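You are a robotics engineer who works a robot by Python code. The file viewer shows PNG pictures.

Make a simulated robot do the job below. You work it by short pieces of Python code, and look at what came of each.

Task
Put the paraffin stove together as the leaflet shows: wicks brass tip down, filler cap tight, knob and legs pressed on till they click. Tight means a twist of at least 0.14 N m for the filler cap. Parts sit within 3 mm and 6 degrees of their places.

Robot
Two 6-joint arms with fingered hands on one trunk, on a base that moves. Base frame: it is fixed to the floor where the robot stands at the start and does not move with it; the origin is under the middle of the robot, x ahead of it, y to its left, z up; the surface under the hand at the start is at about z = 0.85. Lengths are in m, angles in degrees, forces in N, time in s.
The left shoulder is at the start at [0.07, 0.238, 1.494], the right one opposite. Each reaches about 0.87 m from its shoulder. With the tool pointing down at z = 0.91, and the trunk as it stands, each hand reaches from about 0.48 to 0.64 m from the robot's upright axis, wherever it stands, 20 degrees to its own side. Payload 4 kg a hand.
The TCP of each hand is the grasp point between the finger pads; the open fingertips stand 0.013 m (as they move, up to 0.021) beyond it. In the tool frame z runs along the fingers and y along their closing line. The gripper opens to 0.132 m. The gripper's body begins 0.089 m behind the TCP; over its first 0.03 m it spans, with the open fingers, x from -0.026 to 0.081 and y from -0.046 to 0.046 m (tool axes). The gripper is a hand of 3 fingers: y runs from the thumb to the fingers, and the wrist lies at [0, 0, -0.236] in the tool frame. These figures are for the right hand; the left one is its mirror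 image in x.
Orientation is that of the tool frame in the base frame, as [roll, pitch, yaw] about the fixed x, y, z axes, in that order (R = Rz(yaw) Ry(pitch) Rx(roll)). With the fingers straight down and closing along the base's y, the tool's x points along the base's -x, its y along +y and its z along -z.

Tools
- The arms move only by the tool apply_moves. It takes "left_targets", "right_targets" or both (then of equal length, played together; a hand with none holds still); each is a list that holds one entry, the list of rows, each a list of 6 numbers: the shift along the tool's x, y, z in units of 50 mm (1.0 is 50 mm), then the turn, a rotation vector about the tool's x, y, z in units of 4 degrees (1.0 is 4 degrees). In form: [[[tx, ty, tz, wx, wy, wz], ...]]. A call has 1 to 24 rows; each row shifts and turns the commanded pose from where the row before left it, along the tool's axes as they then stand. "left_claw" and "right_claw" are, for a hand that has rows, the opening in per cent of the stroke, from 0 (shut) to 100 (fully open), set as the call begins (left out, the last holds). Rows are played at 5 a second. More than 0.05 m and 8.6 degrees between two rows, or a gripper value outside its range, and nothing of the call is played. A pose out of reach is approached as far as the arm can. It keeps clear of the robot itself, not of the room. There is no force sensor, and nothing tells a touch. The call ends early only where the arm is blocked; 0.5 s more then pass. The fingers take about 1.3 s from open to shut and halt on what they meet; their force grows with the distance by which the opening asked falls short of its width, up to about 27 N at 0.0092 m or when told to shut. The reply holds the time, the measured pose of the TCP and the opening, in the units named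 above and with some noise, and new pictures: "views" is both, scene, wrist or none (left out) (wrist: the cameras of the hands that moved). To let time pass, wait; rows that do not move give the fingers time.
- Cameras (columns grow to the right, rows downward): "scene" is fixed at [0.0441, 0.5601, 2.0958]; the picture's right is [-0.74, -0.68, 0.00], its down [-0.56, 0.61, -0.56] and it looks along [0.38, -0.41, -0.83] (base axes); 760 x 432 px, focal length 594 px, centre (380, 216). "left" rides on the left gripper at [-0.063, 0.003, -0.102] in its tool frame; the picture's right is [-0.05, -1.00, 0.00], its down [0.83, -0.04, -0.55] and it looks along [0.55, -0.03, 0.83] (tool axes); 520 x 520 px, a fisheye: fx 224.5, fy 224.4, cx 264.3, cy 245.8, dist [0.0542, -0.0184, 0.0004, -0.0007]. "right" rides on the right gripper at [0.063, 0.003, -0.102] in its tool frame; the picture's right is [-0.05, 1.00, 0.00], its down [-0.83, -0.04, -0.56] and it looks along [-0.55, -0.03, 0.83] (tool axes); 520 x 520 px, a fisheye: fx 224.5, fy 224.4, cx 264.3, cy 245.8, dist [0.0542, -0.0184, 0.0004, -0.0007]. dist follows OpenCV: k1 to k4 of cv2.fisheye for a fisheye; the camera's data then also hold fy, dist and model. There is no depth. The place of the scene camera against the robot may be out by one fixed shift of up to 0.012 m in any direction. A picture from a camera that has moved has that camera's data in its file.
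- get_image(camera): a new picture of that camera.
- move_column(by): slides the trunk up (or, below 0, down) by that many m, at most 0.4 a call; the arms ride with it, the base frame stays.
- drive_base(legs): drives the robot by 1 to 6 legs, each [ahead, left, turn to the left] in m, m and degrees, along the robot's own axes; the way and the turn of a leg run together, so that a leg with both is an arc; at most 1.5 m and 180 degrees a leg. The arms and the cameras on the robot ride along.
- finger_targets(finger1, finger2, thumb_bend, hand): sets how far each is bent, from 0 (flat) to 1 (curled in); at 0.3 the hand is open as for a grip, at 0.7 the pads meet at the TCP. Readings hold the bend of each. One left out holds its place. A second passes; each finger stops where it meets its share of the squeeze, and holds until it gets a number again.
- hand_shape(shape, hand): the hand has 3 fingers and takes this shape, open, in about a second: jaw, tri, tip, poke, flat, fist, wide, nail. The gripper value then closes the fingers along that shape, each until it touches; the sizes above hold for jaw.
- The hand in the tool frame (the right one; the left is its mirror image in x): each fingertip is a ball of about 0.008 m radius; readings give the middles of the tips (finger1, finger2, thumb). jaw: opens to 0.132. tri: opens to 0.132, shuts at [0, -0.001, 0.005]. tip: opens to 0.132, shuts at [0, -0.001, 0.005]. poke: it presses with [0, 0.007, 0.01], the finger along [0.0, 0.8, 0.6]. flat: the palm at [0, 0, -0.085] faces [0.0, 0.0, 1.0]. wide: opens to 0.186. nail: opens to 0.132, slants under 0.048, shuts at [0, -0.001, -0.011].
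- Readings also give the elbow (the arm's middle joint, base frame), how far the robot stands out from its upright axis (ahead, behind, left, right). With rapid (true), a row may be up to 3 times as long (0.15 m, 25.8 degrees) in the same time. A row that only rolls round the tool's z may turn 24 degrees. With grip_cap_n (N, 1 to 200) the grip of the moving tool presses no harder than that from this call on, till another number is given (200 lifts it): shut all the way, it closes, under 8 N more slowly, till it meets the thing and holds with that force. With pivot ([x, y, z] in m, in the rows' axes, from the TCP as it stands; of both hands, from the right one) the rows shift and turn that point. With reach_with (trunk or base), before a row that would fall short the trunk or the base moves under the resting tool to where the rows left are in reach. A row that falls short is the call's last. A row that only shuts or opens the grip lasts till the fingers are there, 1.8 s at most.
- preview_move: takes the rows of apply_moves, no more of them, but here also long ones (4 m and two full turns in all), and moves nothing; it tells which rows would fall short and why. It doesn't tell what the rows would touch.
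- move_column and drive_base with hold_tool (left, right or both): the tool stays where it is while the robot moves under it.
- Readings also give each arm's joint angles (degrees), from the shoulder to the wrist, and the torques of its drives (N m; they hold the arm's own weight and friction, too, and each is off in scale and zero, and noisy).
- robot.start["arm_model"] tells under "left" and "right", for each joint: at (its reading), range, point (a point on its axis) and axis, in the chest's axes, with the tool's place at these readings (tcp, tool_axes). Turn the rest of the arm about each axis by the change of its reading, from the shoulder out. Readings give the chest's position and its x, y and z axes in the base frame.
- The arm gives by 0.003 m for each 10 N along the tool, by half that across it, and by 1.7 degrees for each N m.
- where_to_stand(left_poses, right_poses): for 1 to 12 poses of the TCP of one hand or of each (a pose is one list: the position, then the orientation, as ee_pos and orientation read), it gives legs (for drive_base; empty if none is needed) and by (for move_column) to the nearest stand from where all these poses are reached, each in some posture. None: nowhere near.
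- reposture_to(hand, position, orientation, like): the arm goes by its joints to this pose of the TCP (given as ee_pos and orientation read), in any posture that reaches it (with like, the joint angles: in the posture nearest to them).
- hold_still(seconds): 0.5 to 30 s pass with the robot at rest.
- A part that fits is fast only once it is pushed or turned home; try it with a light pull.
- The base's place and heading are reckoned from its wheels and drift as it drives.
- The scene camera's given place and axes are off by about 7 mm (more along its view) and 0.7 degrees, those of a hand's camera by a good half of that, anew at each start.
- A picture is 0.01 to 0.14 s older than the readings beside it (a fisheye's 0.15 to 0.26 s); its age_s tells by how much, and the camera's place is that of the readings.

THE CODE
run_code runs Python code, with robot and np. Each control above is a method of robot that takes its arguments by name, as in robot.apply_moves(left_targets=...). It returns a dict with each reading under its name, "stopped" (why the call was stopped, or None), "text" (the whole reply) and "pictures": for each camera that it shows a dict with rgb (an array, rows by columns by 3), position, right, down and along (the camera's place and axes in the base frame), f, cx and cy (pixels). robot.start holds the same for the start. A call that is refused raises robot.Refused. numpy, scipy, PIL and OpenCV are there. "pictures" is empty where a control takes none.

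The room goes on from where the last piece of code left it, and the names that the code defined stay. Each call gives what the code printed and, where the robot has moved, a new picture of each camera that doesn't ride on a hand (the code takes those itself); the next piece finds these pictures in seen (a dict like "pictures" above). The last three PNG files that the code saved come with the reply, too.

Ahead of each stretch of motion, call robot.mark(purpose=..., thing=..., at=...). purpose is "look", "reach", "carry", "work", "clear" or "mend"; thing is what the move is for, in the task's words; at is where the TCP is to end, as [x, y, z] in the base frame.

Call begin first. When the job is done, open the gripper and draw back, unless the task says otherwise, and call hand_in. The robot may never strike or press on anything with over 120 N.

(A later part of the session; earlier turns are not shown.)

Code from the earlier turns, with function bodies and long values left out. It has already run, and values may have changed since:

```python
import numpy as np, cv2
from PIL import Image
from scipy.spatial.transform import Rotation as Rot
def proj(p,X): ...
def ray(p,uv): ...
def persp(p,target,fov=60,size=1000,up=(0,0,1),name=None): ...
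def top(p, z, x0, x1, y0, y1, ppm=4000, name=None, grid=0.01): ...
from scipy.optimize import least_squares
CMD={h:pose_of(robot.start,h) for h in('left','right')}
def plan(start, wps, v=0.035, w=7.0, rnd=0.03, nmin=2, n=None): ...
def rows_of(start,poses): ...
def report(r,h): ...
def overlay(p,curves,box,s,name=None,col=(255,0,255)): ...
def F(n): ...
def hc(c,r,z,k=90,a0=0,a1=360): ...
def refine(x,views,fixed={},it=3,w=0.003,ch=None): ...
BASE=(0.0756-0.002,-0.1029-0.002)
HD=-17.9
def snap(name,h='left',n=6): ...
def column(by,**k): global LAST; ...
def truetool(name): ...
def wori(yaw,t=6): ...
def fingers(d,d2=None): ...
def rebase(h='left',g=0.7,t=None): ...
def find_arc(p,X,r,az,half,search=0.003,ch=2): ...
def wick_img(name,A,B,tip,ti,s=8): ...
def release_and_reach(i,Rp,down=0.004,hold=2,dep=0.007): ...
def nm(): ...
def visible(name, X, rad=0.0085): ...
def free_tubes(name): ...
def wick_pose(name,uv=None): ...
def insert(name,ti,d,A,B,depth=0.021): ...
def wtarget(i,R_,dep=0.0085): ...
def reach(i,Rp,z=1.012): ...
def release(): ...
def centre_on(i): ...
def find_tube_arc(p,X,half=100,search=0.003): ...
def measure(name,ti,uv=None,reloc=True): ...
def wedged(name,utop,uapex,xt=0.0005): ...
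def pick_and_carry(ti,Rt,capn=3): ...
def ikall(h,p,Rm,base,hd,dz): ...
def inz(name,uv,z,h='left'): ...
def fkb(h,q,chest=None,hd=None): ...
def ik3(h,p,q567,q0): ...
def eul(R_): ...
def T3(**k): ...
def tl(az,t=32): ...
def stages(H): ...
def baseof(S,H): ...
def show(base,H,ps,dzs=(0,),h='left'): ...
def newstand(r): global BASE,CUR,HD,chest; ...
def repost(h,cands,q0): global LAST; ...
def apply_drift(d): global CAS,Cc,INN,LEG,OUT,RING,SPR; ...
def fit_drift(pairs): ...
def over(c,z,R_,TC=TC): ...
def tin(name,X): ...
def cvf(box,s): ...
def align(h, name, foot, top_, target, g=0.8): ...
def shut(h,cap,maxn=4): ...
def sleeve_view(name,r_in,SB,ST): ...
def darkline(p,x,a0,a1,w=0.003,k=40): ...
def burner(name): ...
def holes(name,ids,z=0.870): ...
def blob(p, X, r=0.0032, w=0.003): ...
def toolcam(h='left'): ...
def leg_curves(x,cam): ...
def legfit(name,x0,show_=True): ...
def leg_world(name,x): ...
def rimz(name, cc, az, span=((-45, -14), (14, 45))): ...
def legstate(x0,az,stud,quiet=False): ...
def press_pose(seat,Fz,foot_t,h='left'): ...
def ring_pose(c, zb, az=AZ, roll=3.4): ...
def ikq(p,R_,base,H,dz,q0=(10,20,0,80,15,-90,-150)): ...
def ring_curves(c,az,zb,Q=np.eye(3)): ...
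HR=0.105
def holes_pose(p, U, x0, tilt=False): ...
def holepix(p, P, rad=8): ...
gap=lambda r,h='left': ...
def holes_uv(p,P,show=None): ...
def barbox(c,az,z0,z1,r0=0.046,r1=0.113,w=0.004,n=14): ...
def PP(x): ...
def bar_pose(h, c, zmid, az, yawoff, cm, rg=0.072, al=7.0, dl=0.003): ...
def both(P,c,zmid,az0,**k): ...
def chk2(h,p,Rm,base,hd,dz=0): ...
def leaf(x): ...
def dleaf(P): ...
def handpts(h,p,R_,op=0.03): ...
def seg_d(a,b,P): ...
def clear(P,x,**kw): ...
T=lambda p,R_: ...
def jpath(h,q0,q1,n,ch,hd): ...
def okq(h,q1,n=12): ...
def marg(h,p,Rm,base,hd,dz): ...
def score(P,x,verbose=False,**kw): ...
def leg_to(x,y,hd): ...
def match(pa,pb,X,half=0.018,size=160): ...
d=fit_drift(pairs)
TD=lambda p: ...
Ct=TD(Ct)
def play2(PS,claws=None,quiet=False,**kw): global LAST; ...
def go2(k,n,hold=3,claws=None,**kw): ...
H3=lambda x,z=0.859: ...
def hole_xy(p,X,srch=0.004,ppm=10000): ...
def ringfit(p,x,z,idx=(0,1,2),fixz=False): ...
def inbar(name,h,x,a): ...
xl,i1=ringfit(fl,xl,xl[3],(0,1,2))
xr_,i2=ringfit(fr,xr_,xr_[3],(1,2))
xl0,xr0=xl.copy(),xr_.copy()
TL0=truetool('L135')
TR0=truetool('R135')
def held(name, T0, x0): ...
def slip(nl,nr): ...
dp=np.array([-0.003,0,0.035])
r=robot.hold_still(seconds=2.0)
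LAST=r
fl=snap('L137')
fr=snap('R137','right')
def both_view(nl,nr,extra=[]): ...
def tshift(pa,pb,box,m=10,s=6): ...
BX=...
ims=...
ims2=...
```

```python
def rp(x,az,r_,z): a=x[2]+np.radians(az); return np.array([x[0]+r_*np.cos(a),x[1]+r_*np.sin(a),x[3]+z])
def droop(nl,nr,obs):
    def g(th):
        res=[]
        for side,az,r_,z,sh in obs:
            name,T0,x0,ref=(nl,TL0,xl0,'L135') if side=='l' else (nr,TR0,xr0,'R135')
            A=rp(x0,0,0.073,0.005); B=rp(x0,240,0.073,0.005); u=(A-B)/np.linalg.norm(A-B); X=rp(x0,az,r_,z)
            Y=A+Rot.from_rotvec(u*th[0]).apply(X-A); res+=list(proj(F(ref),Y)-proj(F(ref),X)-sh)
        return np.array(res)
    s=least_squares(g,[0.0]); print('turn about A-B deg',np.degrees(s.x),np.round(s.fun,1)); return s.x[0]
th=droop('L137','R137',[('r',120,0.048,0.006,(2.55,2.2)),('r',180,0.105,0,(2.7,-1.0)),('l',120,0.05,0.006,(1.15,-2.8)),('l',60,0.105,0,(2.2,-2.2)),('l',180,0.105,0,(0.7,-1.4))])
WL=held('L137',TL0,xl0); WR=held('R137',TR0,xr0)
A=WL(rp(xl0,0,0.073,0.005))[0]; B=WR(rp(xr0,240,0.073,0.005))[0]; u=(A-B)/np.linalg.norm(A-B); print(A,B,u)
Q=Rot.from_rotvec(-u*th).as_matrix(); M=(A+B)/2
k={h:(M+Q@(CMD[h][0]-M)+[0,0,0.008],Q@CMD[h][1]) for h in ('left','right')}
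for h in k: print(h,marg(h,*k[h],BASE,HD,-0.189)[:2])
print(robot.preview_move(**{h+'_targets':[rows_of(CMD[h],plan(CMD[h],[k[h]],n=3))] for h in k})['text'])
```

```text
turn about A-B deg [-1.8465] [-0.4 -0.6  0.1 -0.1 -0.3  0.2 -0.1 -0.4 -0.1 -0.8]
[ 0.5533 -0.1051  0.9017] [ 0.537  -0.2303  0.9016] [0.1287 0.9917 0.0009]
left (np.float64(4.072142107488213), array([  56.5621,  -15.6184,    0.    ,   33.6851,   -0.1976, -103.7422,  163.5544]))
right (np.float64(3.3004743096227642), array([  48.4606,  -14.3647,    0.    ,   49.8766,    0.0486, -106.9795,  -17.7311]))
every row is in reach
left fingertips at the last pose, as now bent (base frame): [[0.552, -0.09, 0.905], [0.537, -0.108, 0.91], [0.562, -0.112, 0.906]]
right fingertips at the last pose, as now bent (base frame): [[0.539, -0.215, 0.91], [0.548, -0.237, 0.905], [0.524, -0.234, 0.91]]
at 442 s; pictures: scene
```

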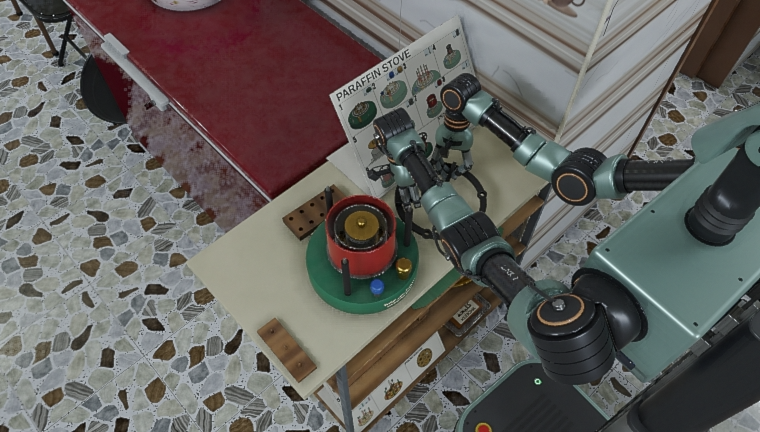

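```python
r=go2(k,n=3,hold=0)
r=column(0.189); report(r,'right')
fl=snap('L138'); fr=snap('R138','right')
for h in ('left','right'): print(h,gap(r,h),r[h+'_fingertips'],r[h+'_joint torques'])
for n_,b in BX.items(): print(n_,tshift(F('R137'),F('R138'),b))
for n_,b in {'own bar inner':(242,265,268,284),'free bar':(198,298,222,318)}.items(): print(n_,tshift(F('L137'),F('L138'),b))
TH=th
def held(name,T0,x0):
    t,R_=truetool(name); Q=R_@T0[1].T; A=rp(x0,0,0.073,0.005); B=rp(x0,240,0.073,0.005); D=Rot.from_rotvec((A-B)/np.linalg.norm(A-B)*TH).as_matrix()
    return (lambda P:((np.atleast_2d(P)-A)@D.T+A-T0[0])@Q.T+t)
print(held('L138',TL0,xl0)(H3(xl0,xl0[3]))); print(held('R138',TR0,xr0)(H3(xr0,xr0[3])))
PIN=np.array([[Ct[0]+HR*np.cos(a),Ct[1]+HR*np.sin(a),1.060] for a in np.radians([116,236,356])])
both_view('L138','R138',[PIN])
```

```text
left t 443.5 pos [ 0.5542 -0.1025  0.9117] err mm [ 0.2  1.8 -0. ] rot [ 0.2  0.1 -0. ] w 0.006 stop None
right t 443.5 pos [ 0.5382 -0.2292  0.913 ] err mm [ 0.7 -0.6 -1.4] rot [-0.  -0.1 -0. ] w 0.0051 stop None
chest 1.3058 -> 1.4916 [-0.939, 0.001]
left t 446.5 pos [ 0.5554 -0.1055  1.0999] err mm [ 1.4 -1.2 -0.8] rot [ 0.2  0.2 -0. ] w 0.006 stop None
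right t 446.5 pos [ 0.5391 -0.2288  1.1004] err mm [ 1.6 -0.2 -3. ] rot [-0.  -0.1 -0. ] w 0.0052 stop None
L138 tool by cam [ 0.5559 -0.1032  1.099 ] err mm [ 1.9  1.1 -1.7] rot [0.13 0.15 0.09]
R138 tool by cam [ 0.5401 -0.2292  1.1014] err mm [ 2.7 -0.5 -2. ] rot [-0.01 -0.17 -0.01]
left 0.02125 [[-0.0116, 0.0088, 0.0055], [0.0124, 0.0097, 0.005], [0.0009, -0.012, 0.0032]] [17.6, -5.47, 0.3, 6.21, 0.72, -0.41, 0.01]
right 0.021249999999999998 [[0.0125, 0.0073, 0.0053], [-0.0119, 0.0074, 0.0051], [0.0004, -0.0139, 0.0044]] [18.85, -9.58, 1.58, 9.24, 0.89, -0.29, 0.34]
free bar end (array([10.  ,  3.33]), 0.625)
left bar end (array([0.17, 0.  ]), 0.929)
own bar inner (array([-0.33,  0.17]), 0.98)
own bar outer (array([0., 0.]), 0.949)
rim 200 (array([0.5 , 8.33]), 0.932)
own bar inner (array([ 0.33, -1.17]), 0.796)
free bar (array([ 0., -1.]), 0.947)
[[ 0.4713 -0.0633  1.0917]
 [ 0.4442 -0.2432  1.0921]
 [ 0.6135 -0.1767  1.0918]]
[[ 0.4739 -0.0627  1.0901]
 [ 0.4467 -0.2425  1.0909]
 [ 0.616  -0.1762  1.0902]]
at 446 s; pictures: scene, a.png
```

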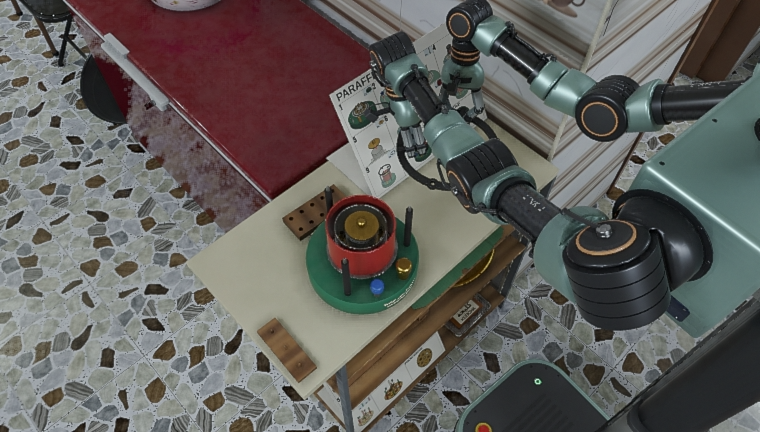

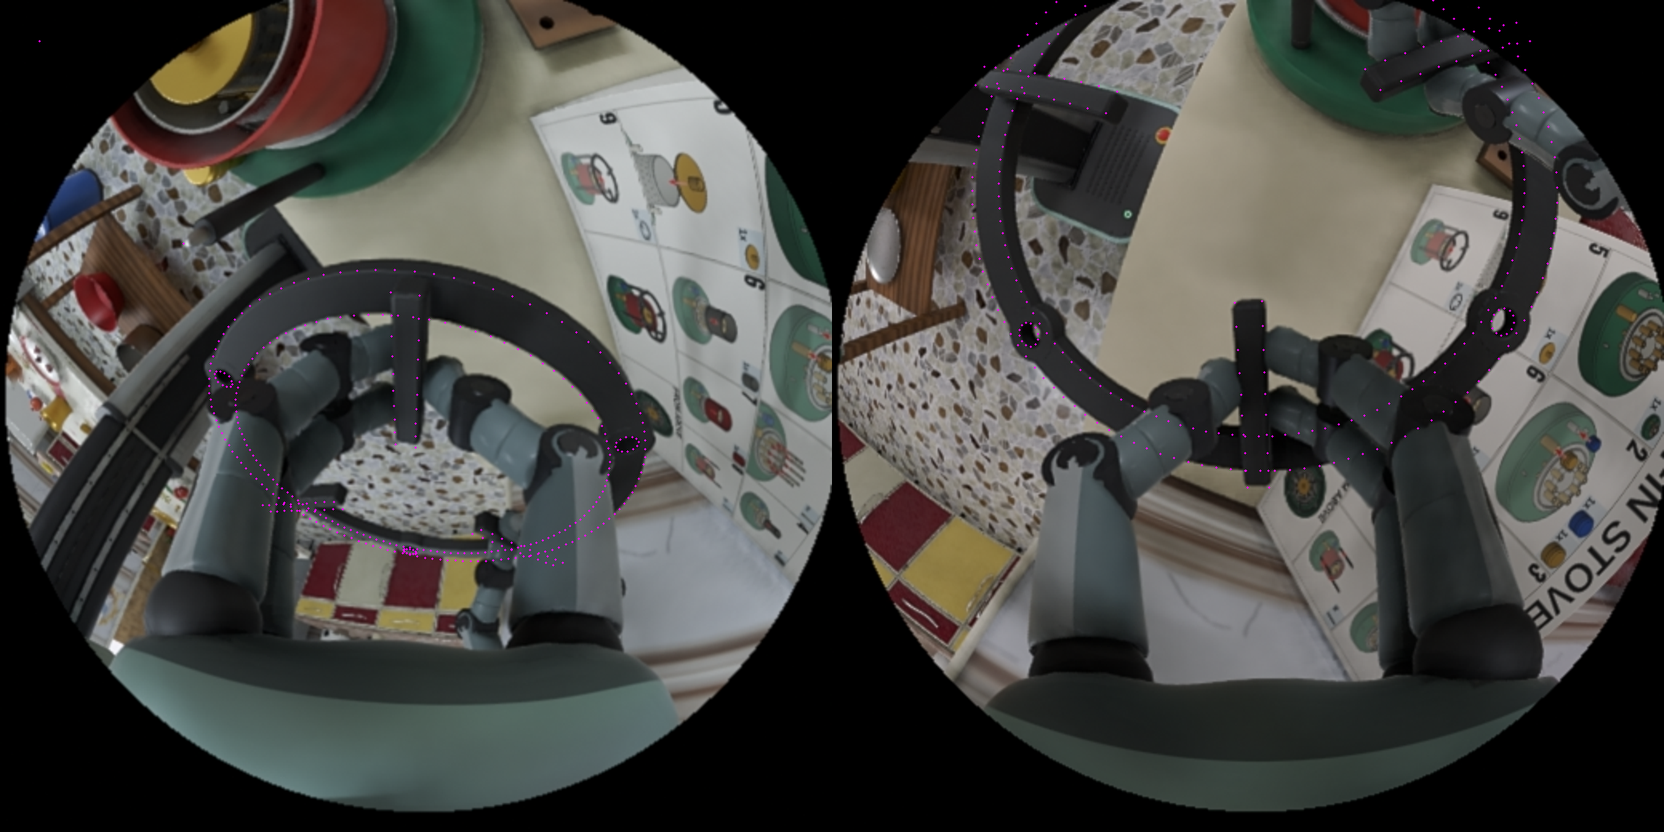

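```python
def pinview(p,P,half=0.016,size=400,gam=0.6,marks=None):
    ims=[];qs=[]
    for X in P:
        q=persp(p,X,fov=np.degrees(2*np.arctan(half/np.linalg.norm(X-p['position']))),size=size); q['rgb']=(255*(q['rgb']/255.)**gam).astype(np.uint8); qs.append(q)
        ims.append(overlay(q,pin_curves(X) if marks is None else marks,(0,0,size,size),1))
    return qs,np.hstack(ims)
def pin_curves(X): return [hc(X[:2],0.00225,X[2],10),hc(X[:2],0.00425,X[2]-0.005,16),hc(X[:2],0.00425,X[2]-0.015,16),hc(X[:2],0.008,X[2]-0.015,24)]
qs,im=pinview(F('L131'),PIN); qs2,im2=pinview(F('L130'),PIN-np.r_[d[:2],0]*0)
Image.fromarray(np.vstack([im,np.hstack([pinview(F('L138'),PIN[1:2])[1],pinview(F('L132'),PIN[1:2])[1],pinview(F('L133'),PIN[1:2])[1]])])).save('a.png'); print(PIN)
```

```text
[[ 0.4957  0.1791  1.06  ]
 [ 0.483  -0.0024  1.06  ]
 [ 0.6465  0.0774  1.06  ]]
at 446 s; pictures: a.png
```

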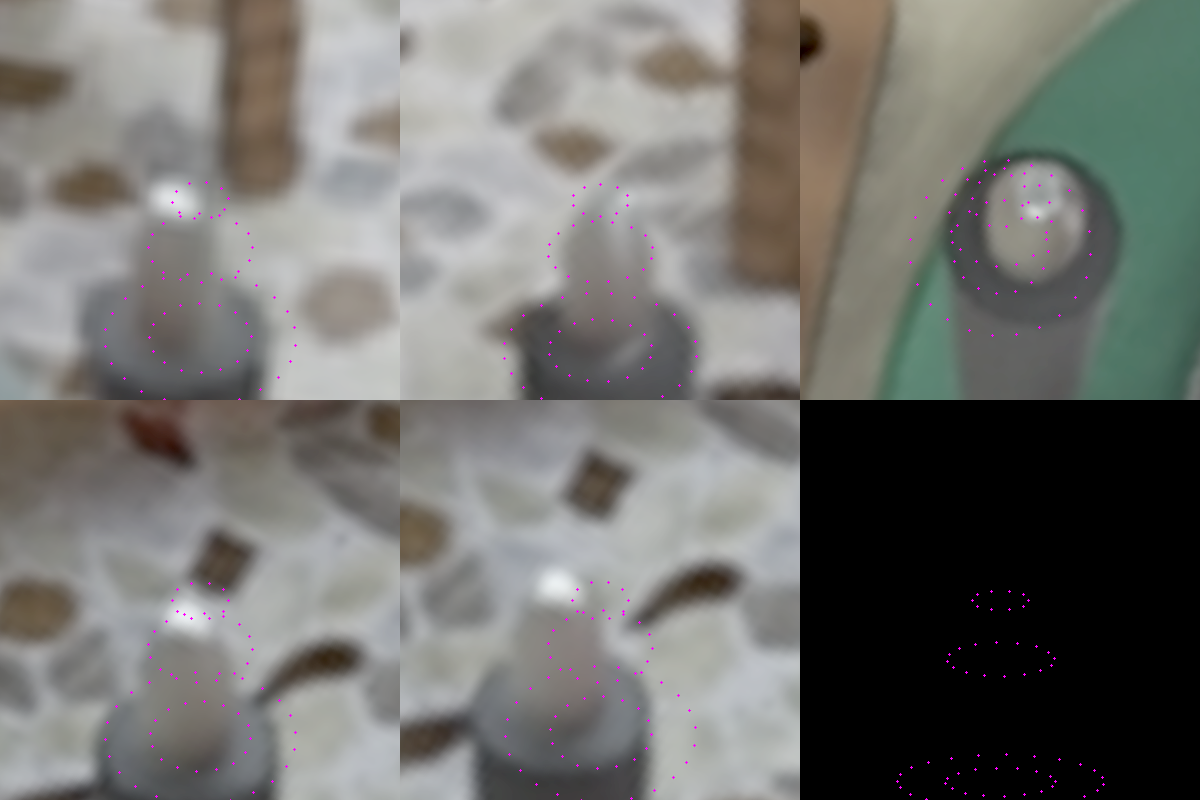

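```python
f=F('L131')
U=np.array([proj(f,q['position']+ray(q,np.array(uv,float))) for q,uv in zip(qs,[(173,336),(207,351),(233,237)])])
s=least_squares(lambda y:(proj(f,H3(y,y[3]))-U).ravel(),np.r_[Ct,np.radians(56),1.045],x_scale=0.001); xp=s.x; print(xp,np.degrees(xp[2]),np.round(s.fun,2))
HL=held('L138',TL0,xl0)(H3(xl0,xl0[3])); HRr=held('R138',TR0,xr0)(H3(xr0,xr0[3])); Hm=(HL+HRr)/2
cr=Hm.mean(0); azr=np.mean([(np.arctan2(*(Hm[i]-cr)[[1,0]])-np.radians(60+120*i))%(2*np.pi) for i in range(3)]); print(cr,np.degrees(azr))
dth=xp[2]-azr; bx,by,h0=LAST['robot x, y, heading']
nb=xp[:2]+Rot.from_euler('z',dth).as_matrix()[:2,:2]@(np.array([bx,by])-cr[:2]); print(nb,h0+np.degrees(dth))
lg=leg_to(nb[0],nb[1],h0+np.degrees(dth)); print(lg)
# sweep of the ring's centre and of the hands' bodies during that arc
for u_ in np.linspace(0,1,6):
    D=dth*u_; dd=Rot.from_euler('z',np.radians(h0)+D/2).as_matrix()[:2,:2]@np.array(lg[:2])*u_*np.sinc(D/2/np.pi); Z=Rot.from_euler('z',D).as_matrix()
    mv=lambda P:(np.atleast_2d(P)-[bx,by,0])@Z.T+[bx+dd[0],by+dd[1],0]
    print(np.round(mv(cr)[0],3),'ring-leaflet',dleaf(mv(hc(cr[:2],0.117,1.081,36))).min().round(3),'hand-leaflet',dleaf(mv(handpts('left',*CMD['left']))).min().round(3))
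```

```text
[0.5389 0.0832 0.9762 1.0429] 55.92984296209959 [ 0.01 -0.29  0.25  0.23 -0.13  0.05]
[ 0.5109 -0.1608  1.0911] 51.41219040626507
[-0.0185  0.1249] -3.582347444165479
[0.0025171620369584882, 0.20158574213735858, 4.517652555834521]
[ 0.511 -0.161  1.091] ring-leaflet 0.12 hand-leaflet 0.141
[ 0.518 -0.112  1.091] ring-leaflet 0.117 hand-leaflet 0.144
[ 0.524 -0.063  1.091] ring-leaflet 0.115 hand-leaflet 0.15
[ 0.53  -0.015  1.091] ring-leaflet 0.118 hand-leaflet 0.172
[0.535 0.034 1.091] ring-leaflet 0.131 hand-leaflet 0.198
[0.539 0.083 1.091] ring-leaflet 0.153 hand-leaflet 0.23
at 446 s; pictures: none, as the robot has not moved
```

```python
r=robot.drive_base(legs=[lg]); LAST=r; print(r['stopped'],r['robot x, y, heading'],r['clock'])
# carry the commanded poses along with the base, so that the hold between the hands is unchanged
bx1,by1,h1=r['robot x, y, heading']; Z=Rot.from_euler('z',h1-h0,degrees=True).as_matrix()
C2={h:(Z@(CMD[h][0]-[bx,by,0])+[bx1,by1,0],Z@CMD[h][1]) for h in CMD}
newstand(r); CMD.update(C2)
for h in ('left','right'): report(r,h); print(h,gap(r,h),r[h+'_fingertips'],r[h+'_joint torques'])
fl=snap('L139'); fr=snap('R139','right')
# the reference grasp pictures stay in their own frame
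print(held('L139',TL0,xl0)(H3(xl0,xl0[3]))); print(held('R139',TR0,xr0)(H3(xr0,xr0[3])))
PIN=H3(xp,1.059); print(PIN)
both_view('L139','R139',[PIN])
```

```text
None [-0.0155, 0.1181, -3.5] 448.7
left t 448.7 pos [0.5767 0.144  1.1003] err mm [-3.7  7.  -0.4] rot [0.  0.  0.1] w 0.006 stop None
left 0.02125 [[-0.0116, 0.0088, 0.0055], [0.0124, 0.0097, 0.005], [0.0009, -0.012, 0.0032]] [17.8, -5.63, 0.03, 6.2, 0.75, -0.26, 0.04]
right t 448.7 pos [0.5704 0.0172 1.1022] err mm [-3.5  5.5 -1.2] rot [-0.2 -0.1  0.1] w 0.0052 stop None
right 0.021249999999999998 [[0.0125, 0.0073, 0.0053], [-0.0119, 0.0074, 0.0051], [0.0004, -0.0139, 0.0044]] [18.08, -7.26, 1.56, 9.15, 0.7, -0.26, 0.27]
L139 tool by cam [0.5768 0.1433 1.0994] err mm [-3.6  6.3 -1.3] rot [0.11 0.19 0.05]
R139 tool by cam [0.5708 0.0156 1.1023] err mm [-3.1  3.9 -1.1] rot [-0.06 -0.14 -0.02]
[[ 0.4893  0.1763  1.0921]
 [ 0.4766 -0.0051  1.0925]
 [ 0.64    0.0746  1.0921]]
[[ 0.4914  0.1763  1.091 ]
 [ 0.4787 -0.0051  1.0919]
 [ 0.6422  0.0745  1.0911]]
[[ 0.493   0.1777  1.059 ]
 [ 0.4801 -0.0037  1.059 ]
 [ 0.6437  0.0758  1.059 ]]
at 449 s; pictures: scene, a.png
```

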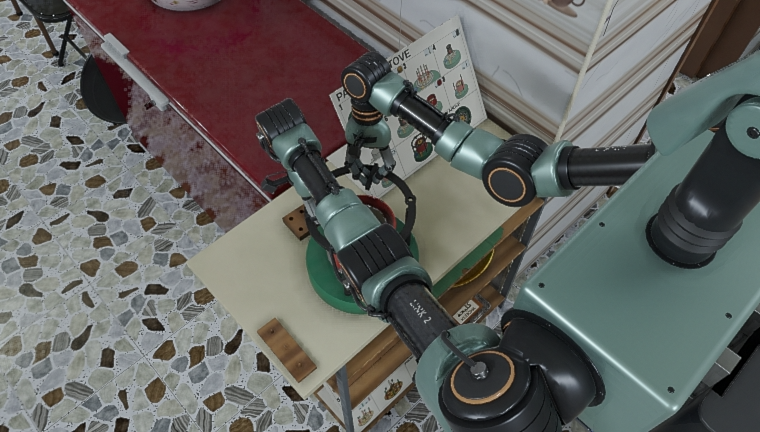

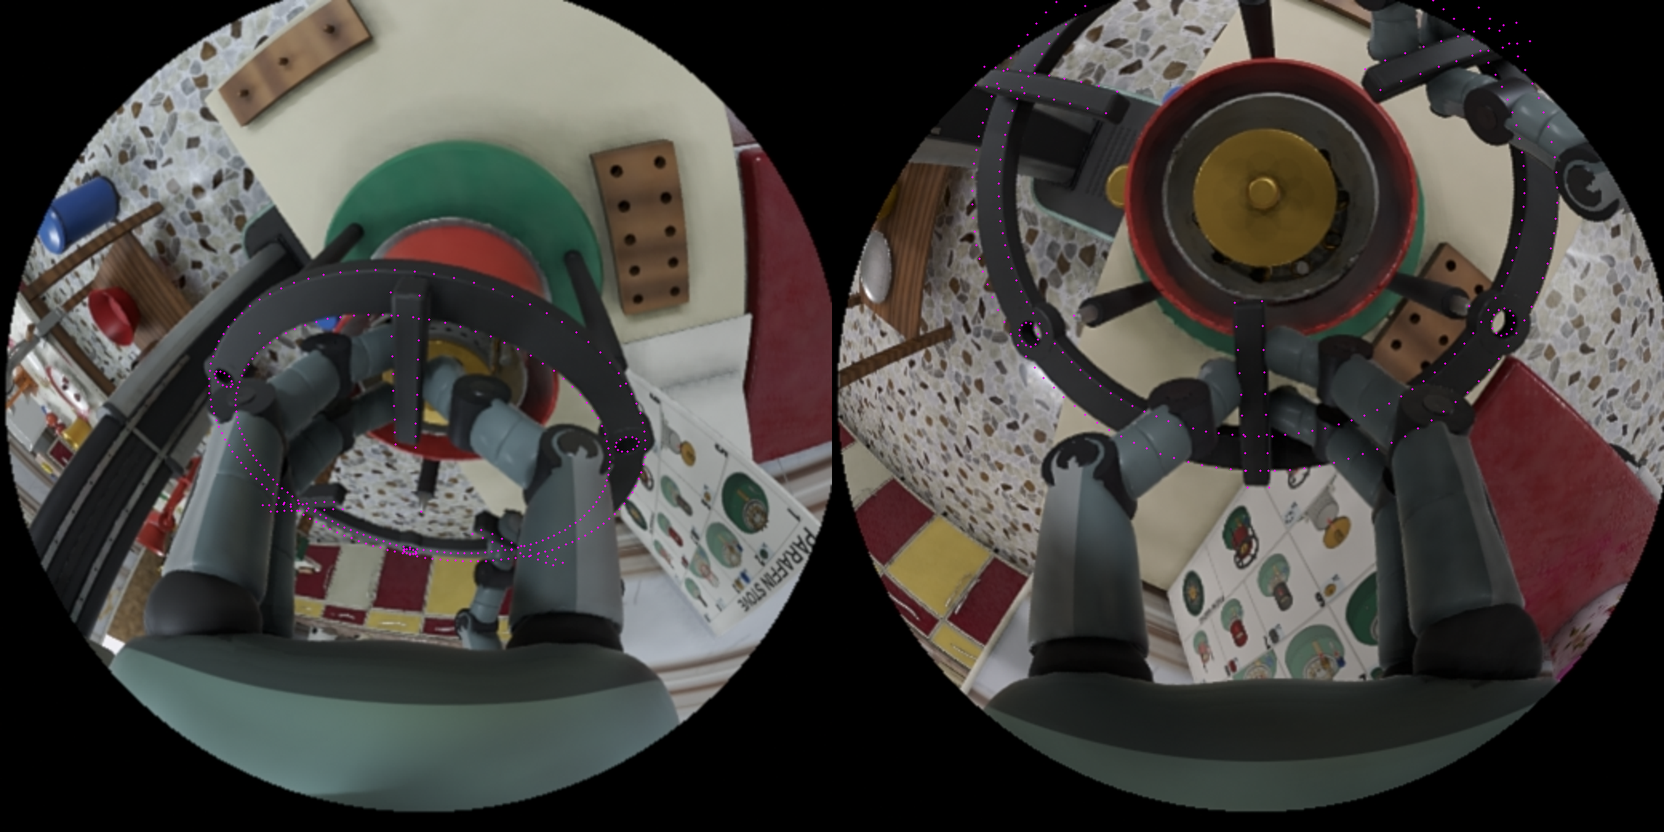

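```python
for h in CMD: CMD[h]=(CMD[h][0]+[-0.0045,0.0055,0],CMD[h][1])
HRr=held('R139',TR0,xr0)(H3(xr0,xr0[3])); HL=held('L139',TL0,xl0)(H3(xl0,xl0[3]))
def tv(p,X,w=0.02,ppm=10000,gam=0.6,circ=[]):
    im=top(p,X[2],X[0]-w,X[0]+w,X[1]-w,X[1]+w,ppm=ppm,grid=0); im=(255*(im/255.)**gam).astype(np.uint8)
    for r_ in circ:
        for a in np.linspace(0,2*np.pi,24,endpoint=False): cv2.circle(im,(int(round(w*ppm+r_*ppm*np.cos(a))),int(round(w*ppm+r_*ppm*np.sin(a)))),1,(255,0,255),-1)
    return im
SH=H3(xp,1.044)
row1=[tv(fr,SH[1],circ=[0.007]),tv(fr,SH[2],circ=[0.007]),tv(fl,SH[1],circ=[0.007]),tv(fl,PIN[1],circ=[0.002])]
row2=[tv(fr,PIN[1],circ=[0.002]),tv(fr,PIN[2],circ=[0.002]),tv(fr,HRr[1],circ=[0.005]),tv(fr,HRr[2],circ=[0.005])]
row3=[tv(fl,HL[0],circ=[0.005]),tv(fl,HL[1],circ=[0.005]),tv(fl,HL[2],circ=[0.005]),np.zeros((400,400,3),np.uint8)]
Image.fromarray(np.vstack([np.hstack(row1),np.hstack(row2),np.hstack(row3)])).save('a.png')
print(burner('R139')); print(fr['position'],fl['position'])
```

```text
disc [0.5401 0.0804 0.0359 1.0227] 0.15
sleeve [0.5367 0.0853 0.0535 1.0194] 0.73
casing [0.5423 0.0814 0.0725 1.0313] 0.62 rel. to disc mm [2.2 0.9 8.6]
(array([0.5423, 0.0814, 0.0725, 1.0313]), array([0.5367, 0.0853, 0.0535, 1.0194]), array([0.5401, 0.0804, 0.0359, 1.0227]))
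[0.561  0.0601 1.2099] [0.6401 0.2037 1.1872]
at 449 s; pictures: a.png
```

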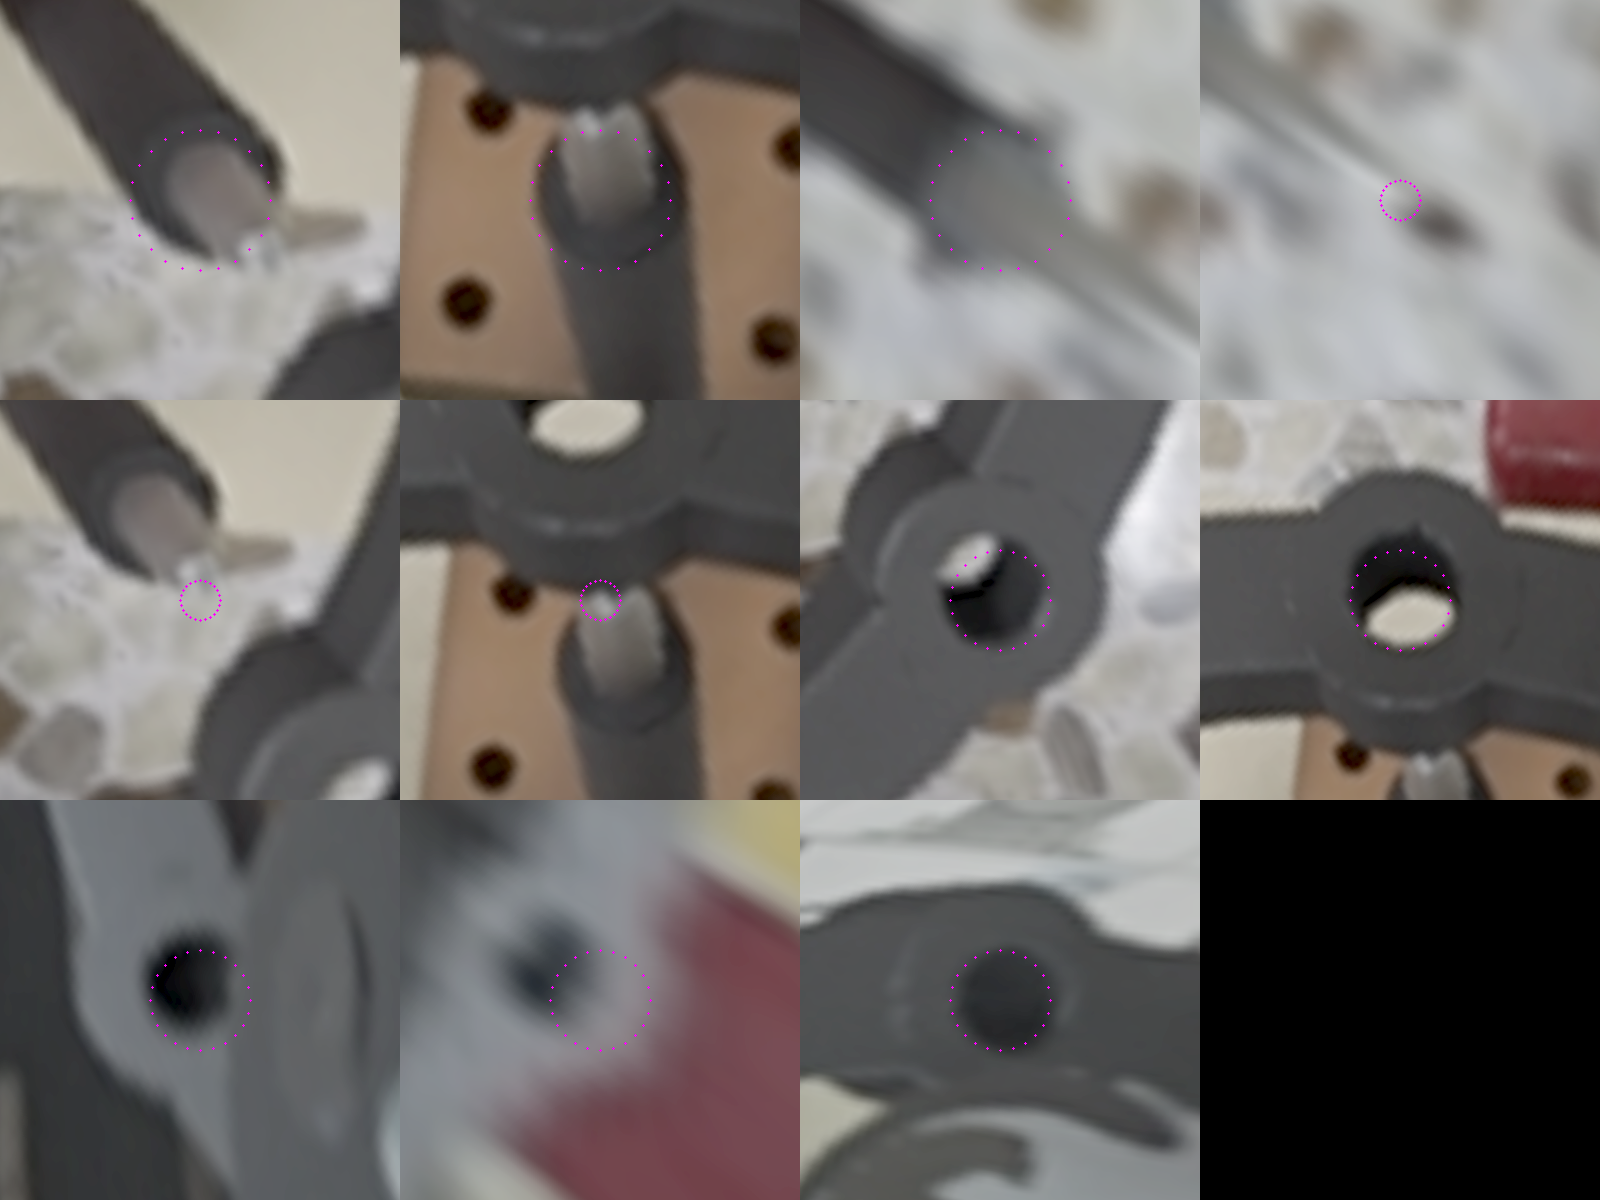

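```python
TH=TH-np.radians(0.8)
def both_move(dp,dth=0.0,dyaw=0.0,n=4,hold=3,**kw):
    tl_,tr_=CMD['left'][0],CMD['right'][0]; M=(tl_+tr_)/2-[0,0,0.004]; u=(tl_-tr_)*[1,1,0]; u/=np.linalg.norm(u)
    Q=Rot.from_rotvec(u*np.radians(dth)).as_matrix(); Z=Rot.from_euler('z',dyaw,degrees=True).as_matrix(); c=np.r_[xp[:2],0]
    k={h:(Z@(M+Q@(CMD[h][0]-M)-c)+c+dp,Z@Q@CMD[h][1]) for h in ('left','right')}
    return go2(k,n=n,hold=hold,**kw)
r=both_move(np.array([0.0024,0.0006,-0.0165]),dth=0.8,n=4)
for h in ('left','right'): print(h,gap(r,h),r[h+'_fingertips'],r[h+'_joint torques'])
fl=snap('L140'); fr=snap('R140','right')
HRr=held('R140',TR0,xr0)(H3(xr0,xr0[3])); HL=held('L140',TL0,xl0)(H3(xl0,xl0[3])); print(HRr); print(HL)
SH=np.array([SH[0],[0.4815,-0.0048,1.0437],[0.6445,0.0746,1.0437]])
row1=[tv(fr,SH[1],circ=[0.007]),tv(fr,SH[2],circ=[0.007]),tv(fr,HRr[1],circ=[0.005]),tv(fr,HRr[2],circ=[0.005])]
row3=[tv(fl,HL[0],circ=[0.005]),tv(fl,HL[1],circ=[0.005]),tv(fl,HL[2],circ=[0.005]),tv(fl,SH[1],circ=[0.007])]
Image.fromarray(np.vstack([np.hstack(row1),np.hstack(row3)])).save('b.png')
print(burner('R140')); both_view('L140','R140',[SH])
```

```text
left t 450.7 pos [0.5807 0.1419 1.083 ] err mm [ 2.4 -1.2 -1.2] rot [ 0.2  0.1 -0. ] w 0.006 stop None
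right t 450.7 pos [0.5724 0.0156 1.0849] err mm [ 0.5 -2.2 -2. ] rot [-0.2 -0.2  0. ] w 0.0052 stop None
left 0.02135 [[-0.0116, 0.0088, 0.0055], [0.0124, 0.0097, 0.005], [0.0004, -0.0121, 0.0049]] [18.12, -4.3, 0.23, 6.0, 0.4, -0.26, 0.05]
right 0.021249999999999998 [[0.0125, 0.0073, 0.0053], [-0.0119, 0.0074, 0.0051], [0.0004, -0.0139, 0.0044]] [18.78, -7.61, 1.61, 8.39, 0.53, -0.36, 0.29]
L140 tool by cam [0.5808 0.1426 1.0844] err mm [ 2.5 -0.5  0.2] rot [0.12 0.07 0.03]
R140 tool by cam [0.574  0.0159 1.0862] err mm [ 2.1 -1.9 -0.6] rot [ 0.14 -0.32 -0.08]
[[ 0.4948  0.1767  1.0752]
 [ 0.4818 -0.0047  1.0755]
 [ 0.6454  0.0747  1.0755]]
[[ 0.4933  0.1756  1.0769]
 [ 0.4806 -0.0058  1.0773]
 [ 0.6441  0.0739  1.0773]]
disc [0.5405 0.0792 0.0359 1.0233] 0.16
sleeve [0.5373 0.0854 0.0528 1.02  ] 0.68
casing [0.5398 0.0835 0.0725 1.0267] 1.2 rel. to disc mm [-0.7  4.3  3.4]
(array([0.5398, 0.0835, 0.0725, 1.0267]), array([0.5373, 0.0854, 0.0528, 1.02  ]), array([0.5405, 0.0792, 0.0359, 1.0233]))
at 451 s; pictures: scene, b.png, a.png
```

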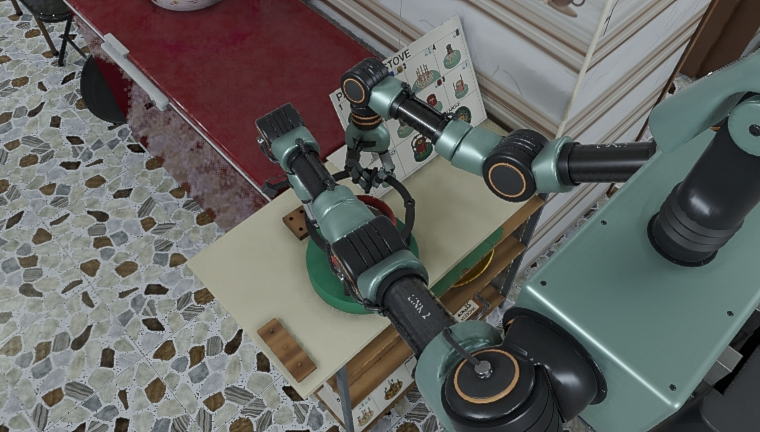

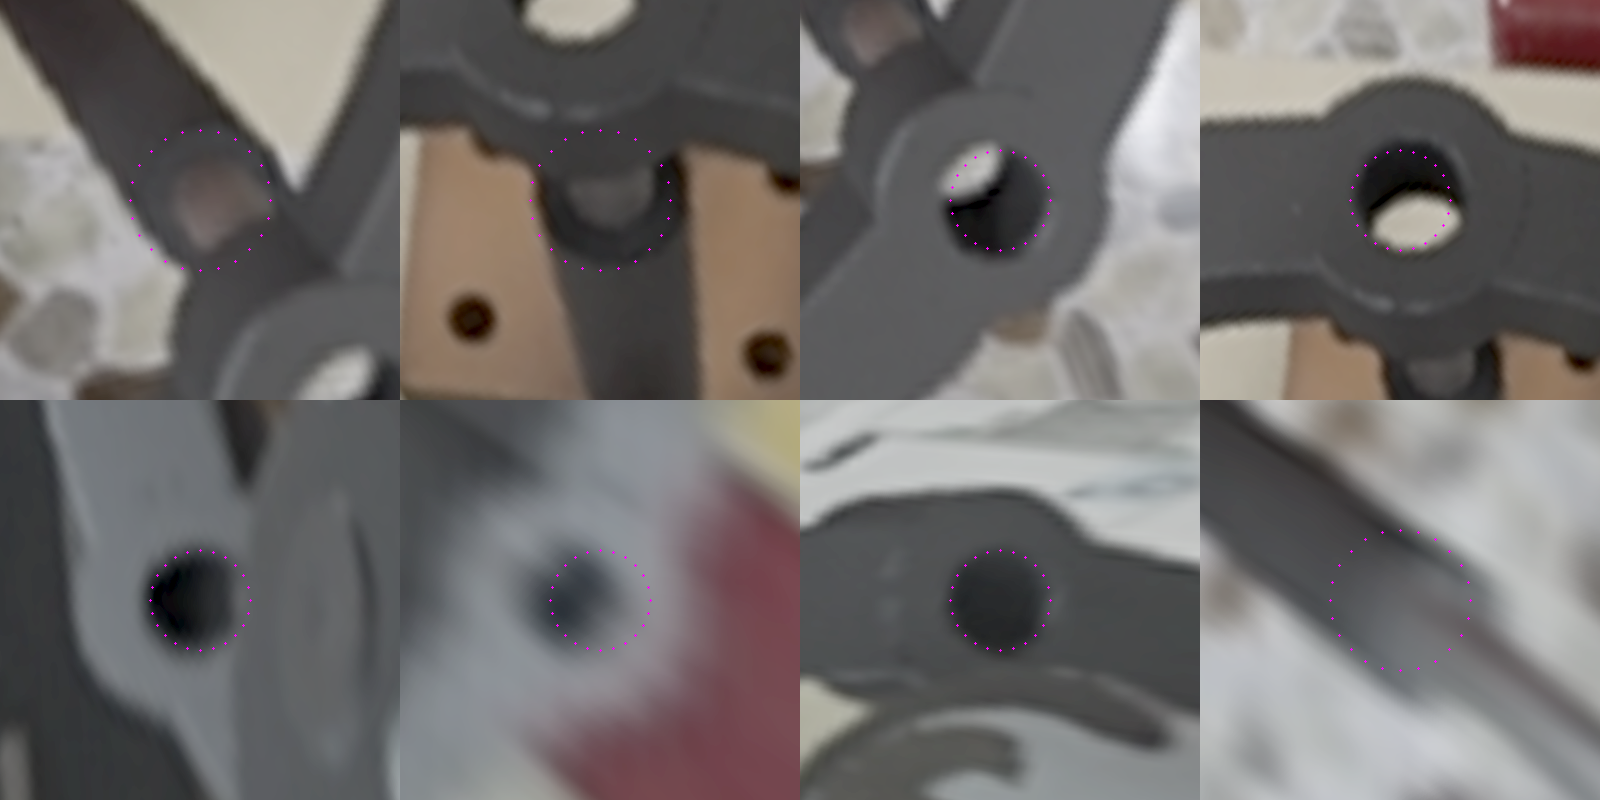

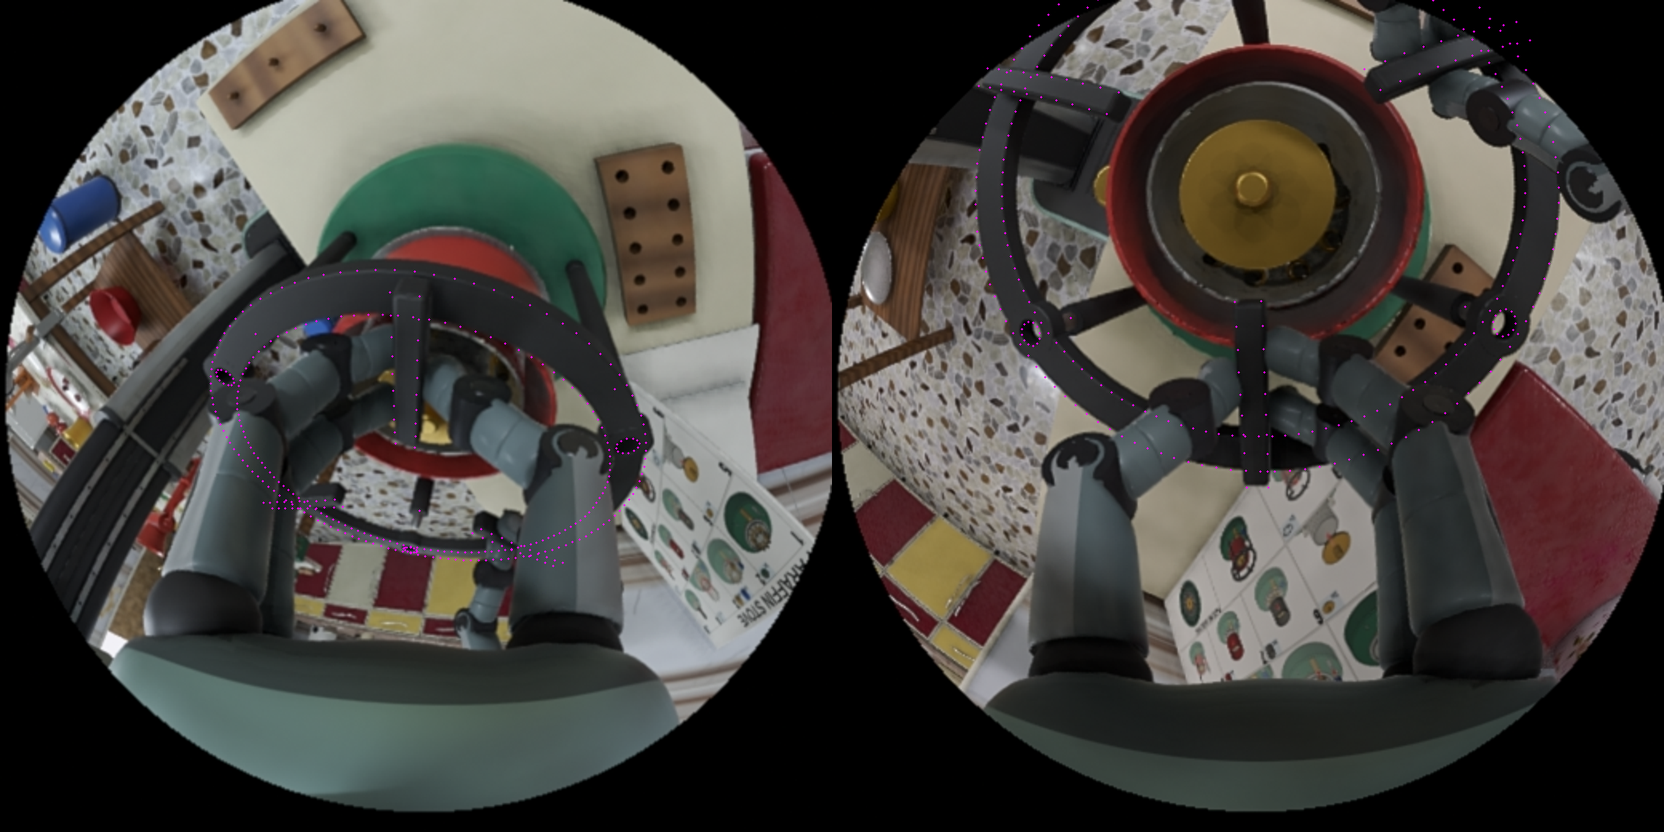

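```python
def both_path(wps,n,hold=3,**kw):
    c=np.r_[xp[:2],0]; k={h:[] for h in ('left','right')}
    for dp,dyaw in wps:
        Z=Rot.from_euler('z',dyaw,degrees=True).as_matrix()
        for h in k: k[h].append((Z@(CMD[h][0]-c)+c+np.array(dp),Z@CMD[h][1]))
    PS={}
    for h in k: ps=plan(CMD[h],k[h],v=0.003,rnd=0.001,n=n); PS[h]=ps+[ps[-1]]*hold
    return play2(PS,**kw)
r=both_path([([-0.0002,-0.001,-0.004],0.45),([-0.0002,-0.001,-0.011],0.45)],n=5)
for h in ('left','right'): print(h,gap(r,h),r[h+'_fingertips'],r[h+'_joint torques'])
def look2(nl,nr):
    global HRr,HL,fl,fr
    fl=snap(nl); fr=snap(nr,'right')
    HRr=held(nr,TR0,xr0)(H3(xr0,xr0[3])); HL=held(nl,TL0,xl0)(H3(xl0,xl0[3])); print(HRr); print(HL)
    row1=[tv(fr,SH[1],circ=[0.007]),tv(fr,SH[2],circ=[0.007]),tv(fr,HRr[1],circ=[0.005]),tv(fr,HRr[2],circ=[0.005])]
    row3=[tv(fl,HL[0],circ=[0.005]),tv(fl,HL[1],circ=[0.005]),tv(fl,HL[2],circ=[0.005]),tv(fl,SH[1],circ=[0.007])]
    Image.fromarray(np.vstack([np.hstack(row1),np.hstack(row3)])).save('b.png')
    print(refine(np.r_[0.5405,0.0792,0.0359,1.0226],[(fr,0,360,-1)],fixed={2:0.0359},w=0.004,ch=(1,0,-1))); both_view(nl,nr,[SH])
SH=np.array([SH[0],[0.4818,-0.0058,1.0437],[0.6452,0.0734,1.0437]])
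look2('L141','R141')
```

```text
left t 452.4 pos [0.5782 0.1404 1.0723] err mm [ 0.6 -2.  -0.9] rot [ 0.1 -0.   0. ] w 0.006 stop None
right t 452.4 pos [0.5741 0.0141 1.0745] err mm [ 1.9 -3.  -1.4] rot [ 0.1 -0.3  0. ] w 0.0052 stop None
left 0.020900000000000002 [[-0.0116, 0.0088, 0.0055], [0.0121, 0.0088, 0.0052], [0.0004, -0.0121, 0.0049]] [17.87, -3.4, 0.05, 5.76, -0.08, -0.56, 0.05]
right 0.0214 [[0.0125, 0.0073, 0.0053], [-0.0117, 0.0077, 0.0054], [0.0004, -0.0139, 0.0044]] [18.83, -4.93, 1.51, 9.24, -0.2, -0.42, 0.32]
L141 tool by cam [0.5787 0.1417 1.0737] err mm [ 1.  -0.7  0.4] rot [0.14 0.05 0.07]
R141 tool by cam [0.5754 0.0142 1.0752] err mm [ 3.2 -2.8 -0.7] rot [ 0.13 -0.31 -0.02]
[[ 0.4947  0.1743  1.0641]
 [ 0.4834 -0.0072  1.0644]
 [ 0.6462  0.0737  1.0643]]
[[ 0.4909  0.1739  1.0662]
 [ 0.4797 -0.0076  1.0665]
 [ 0.6425  0.0735  1.0665]]
(array([0.5413, 0.0787, 0.0359, 1.0228]), 0.22)
at 452 s; pictures: scene, b.png, a.png
```

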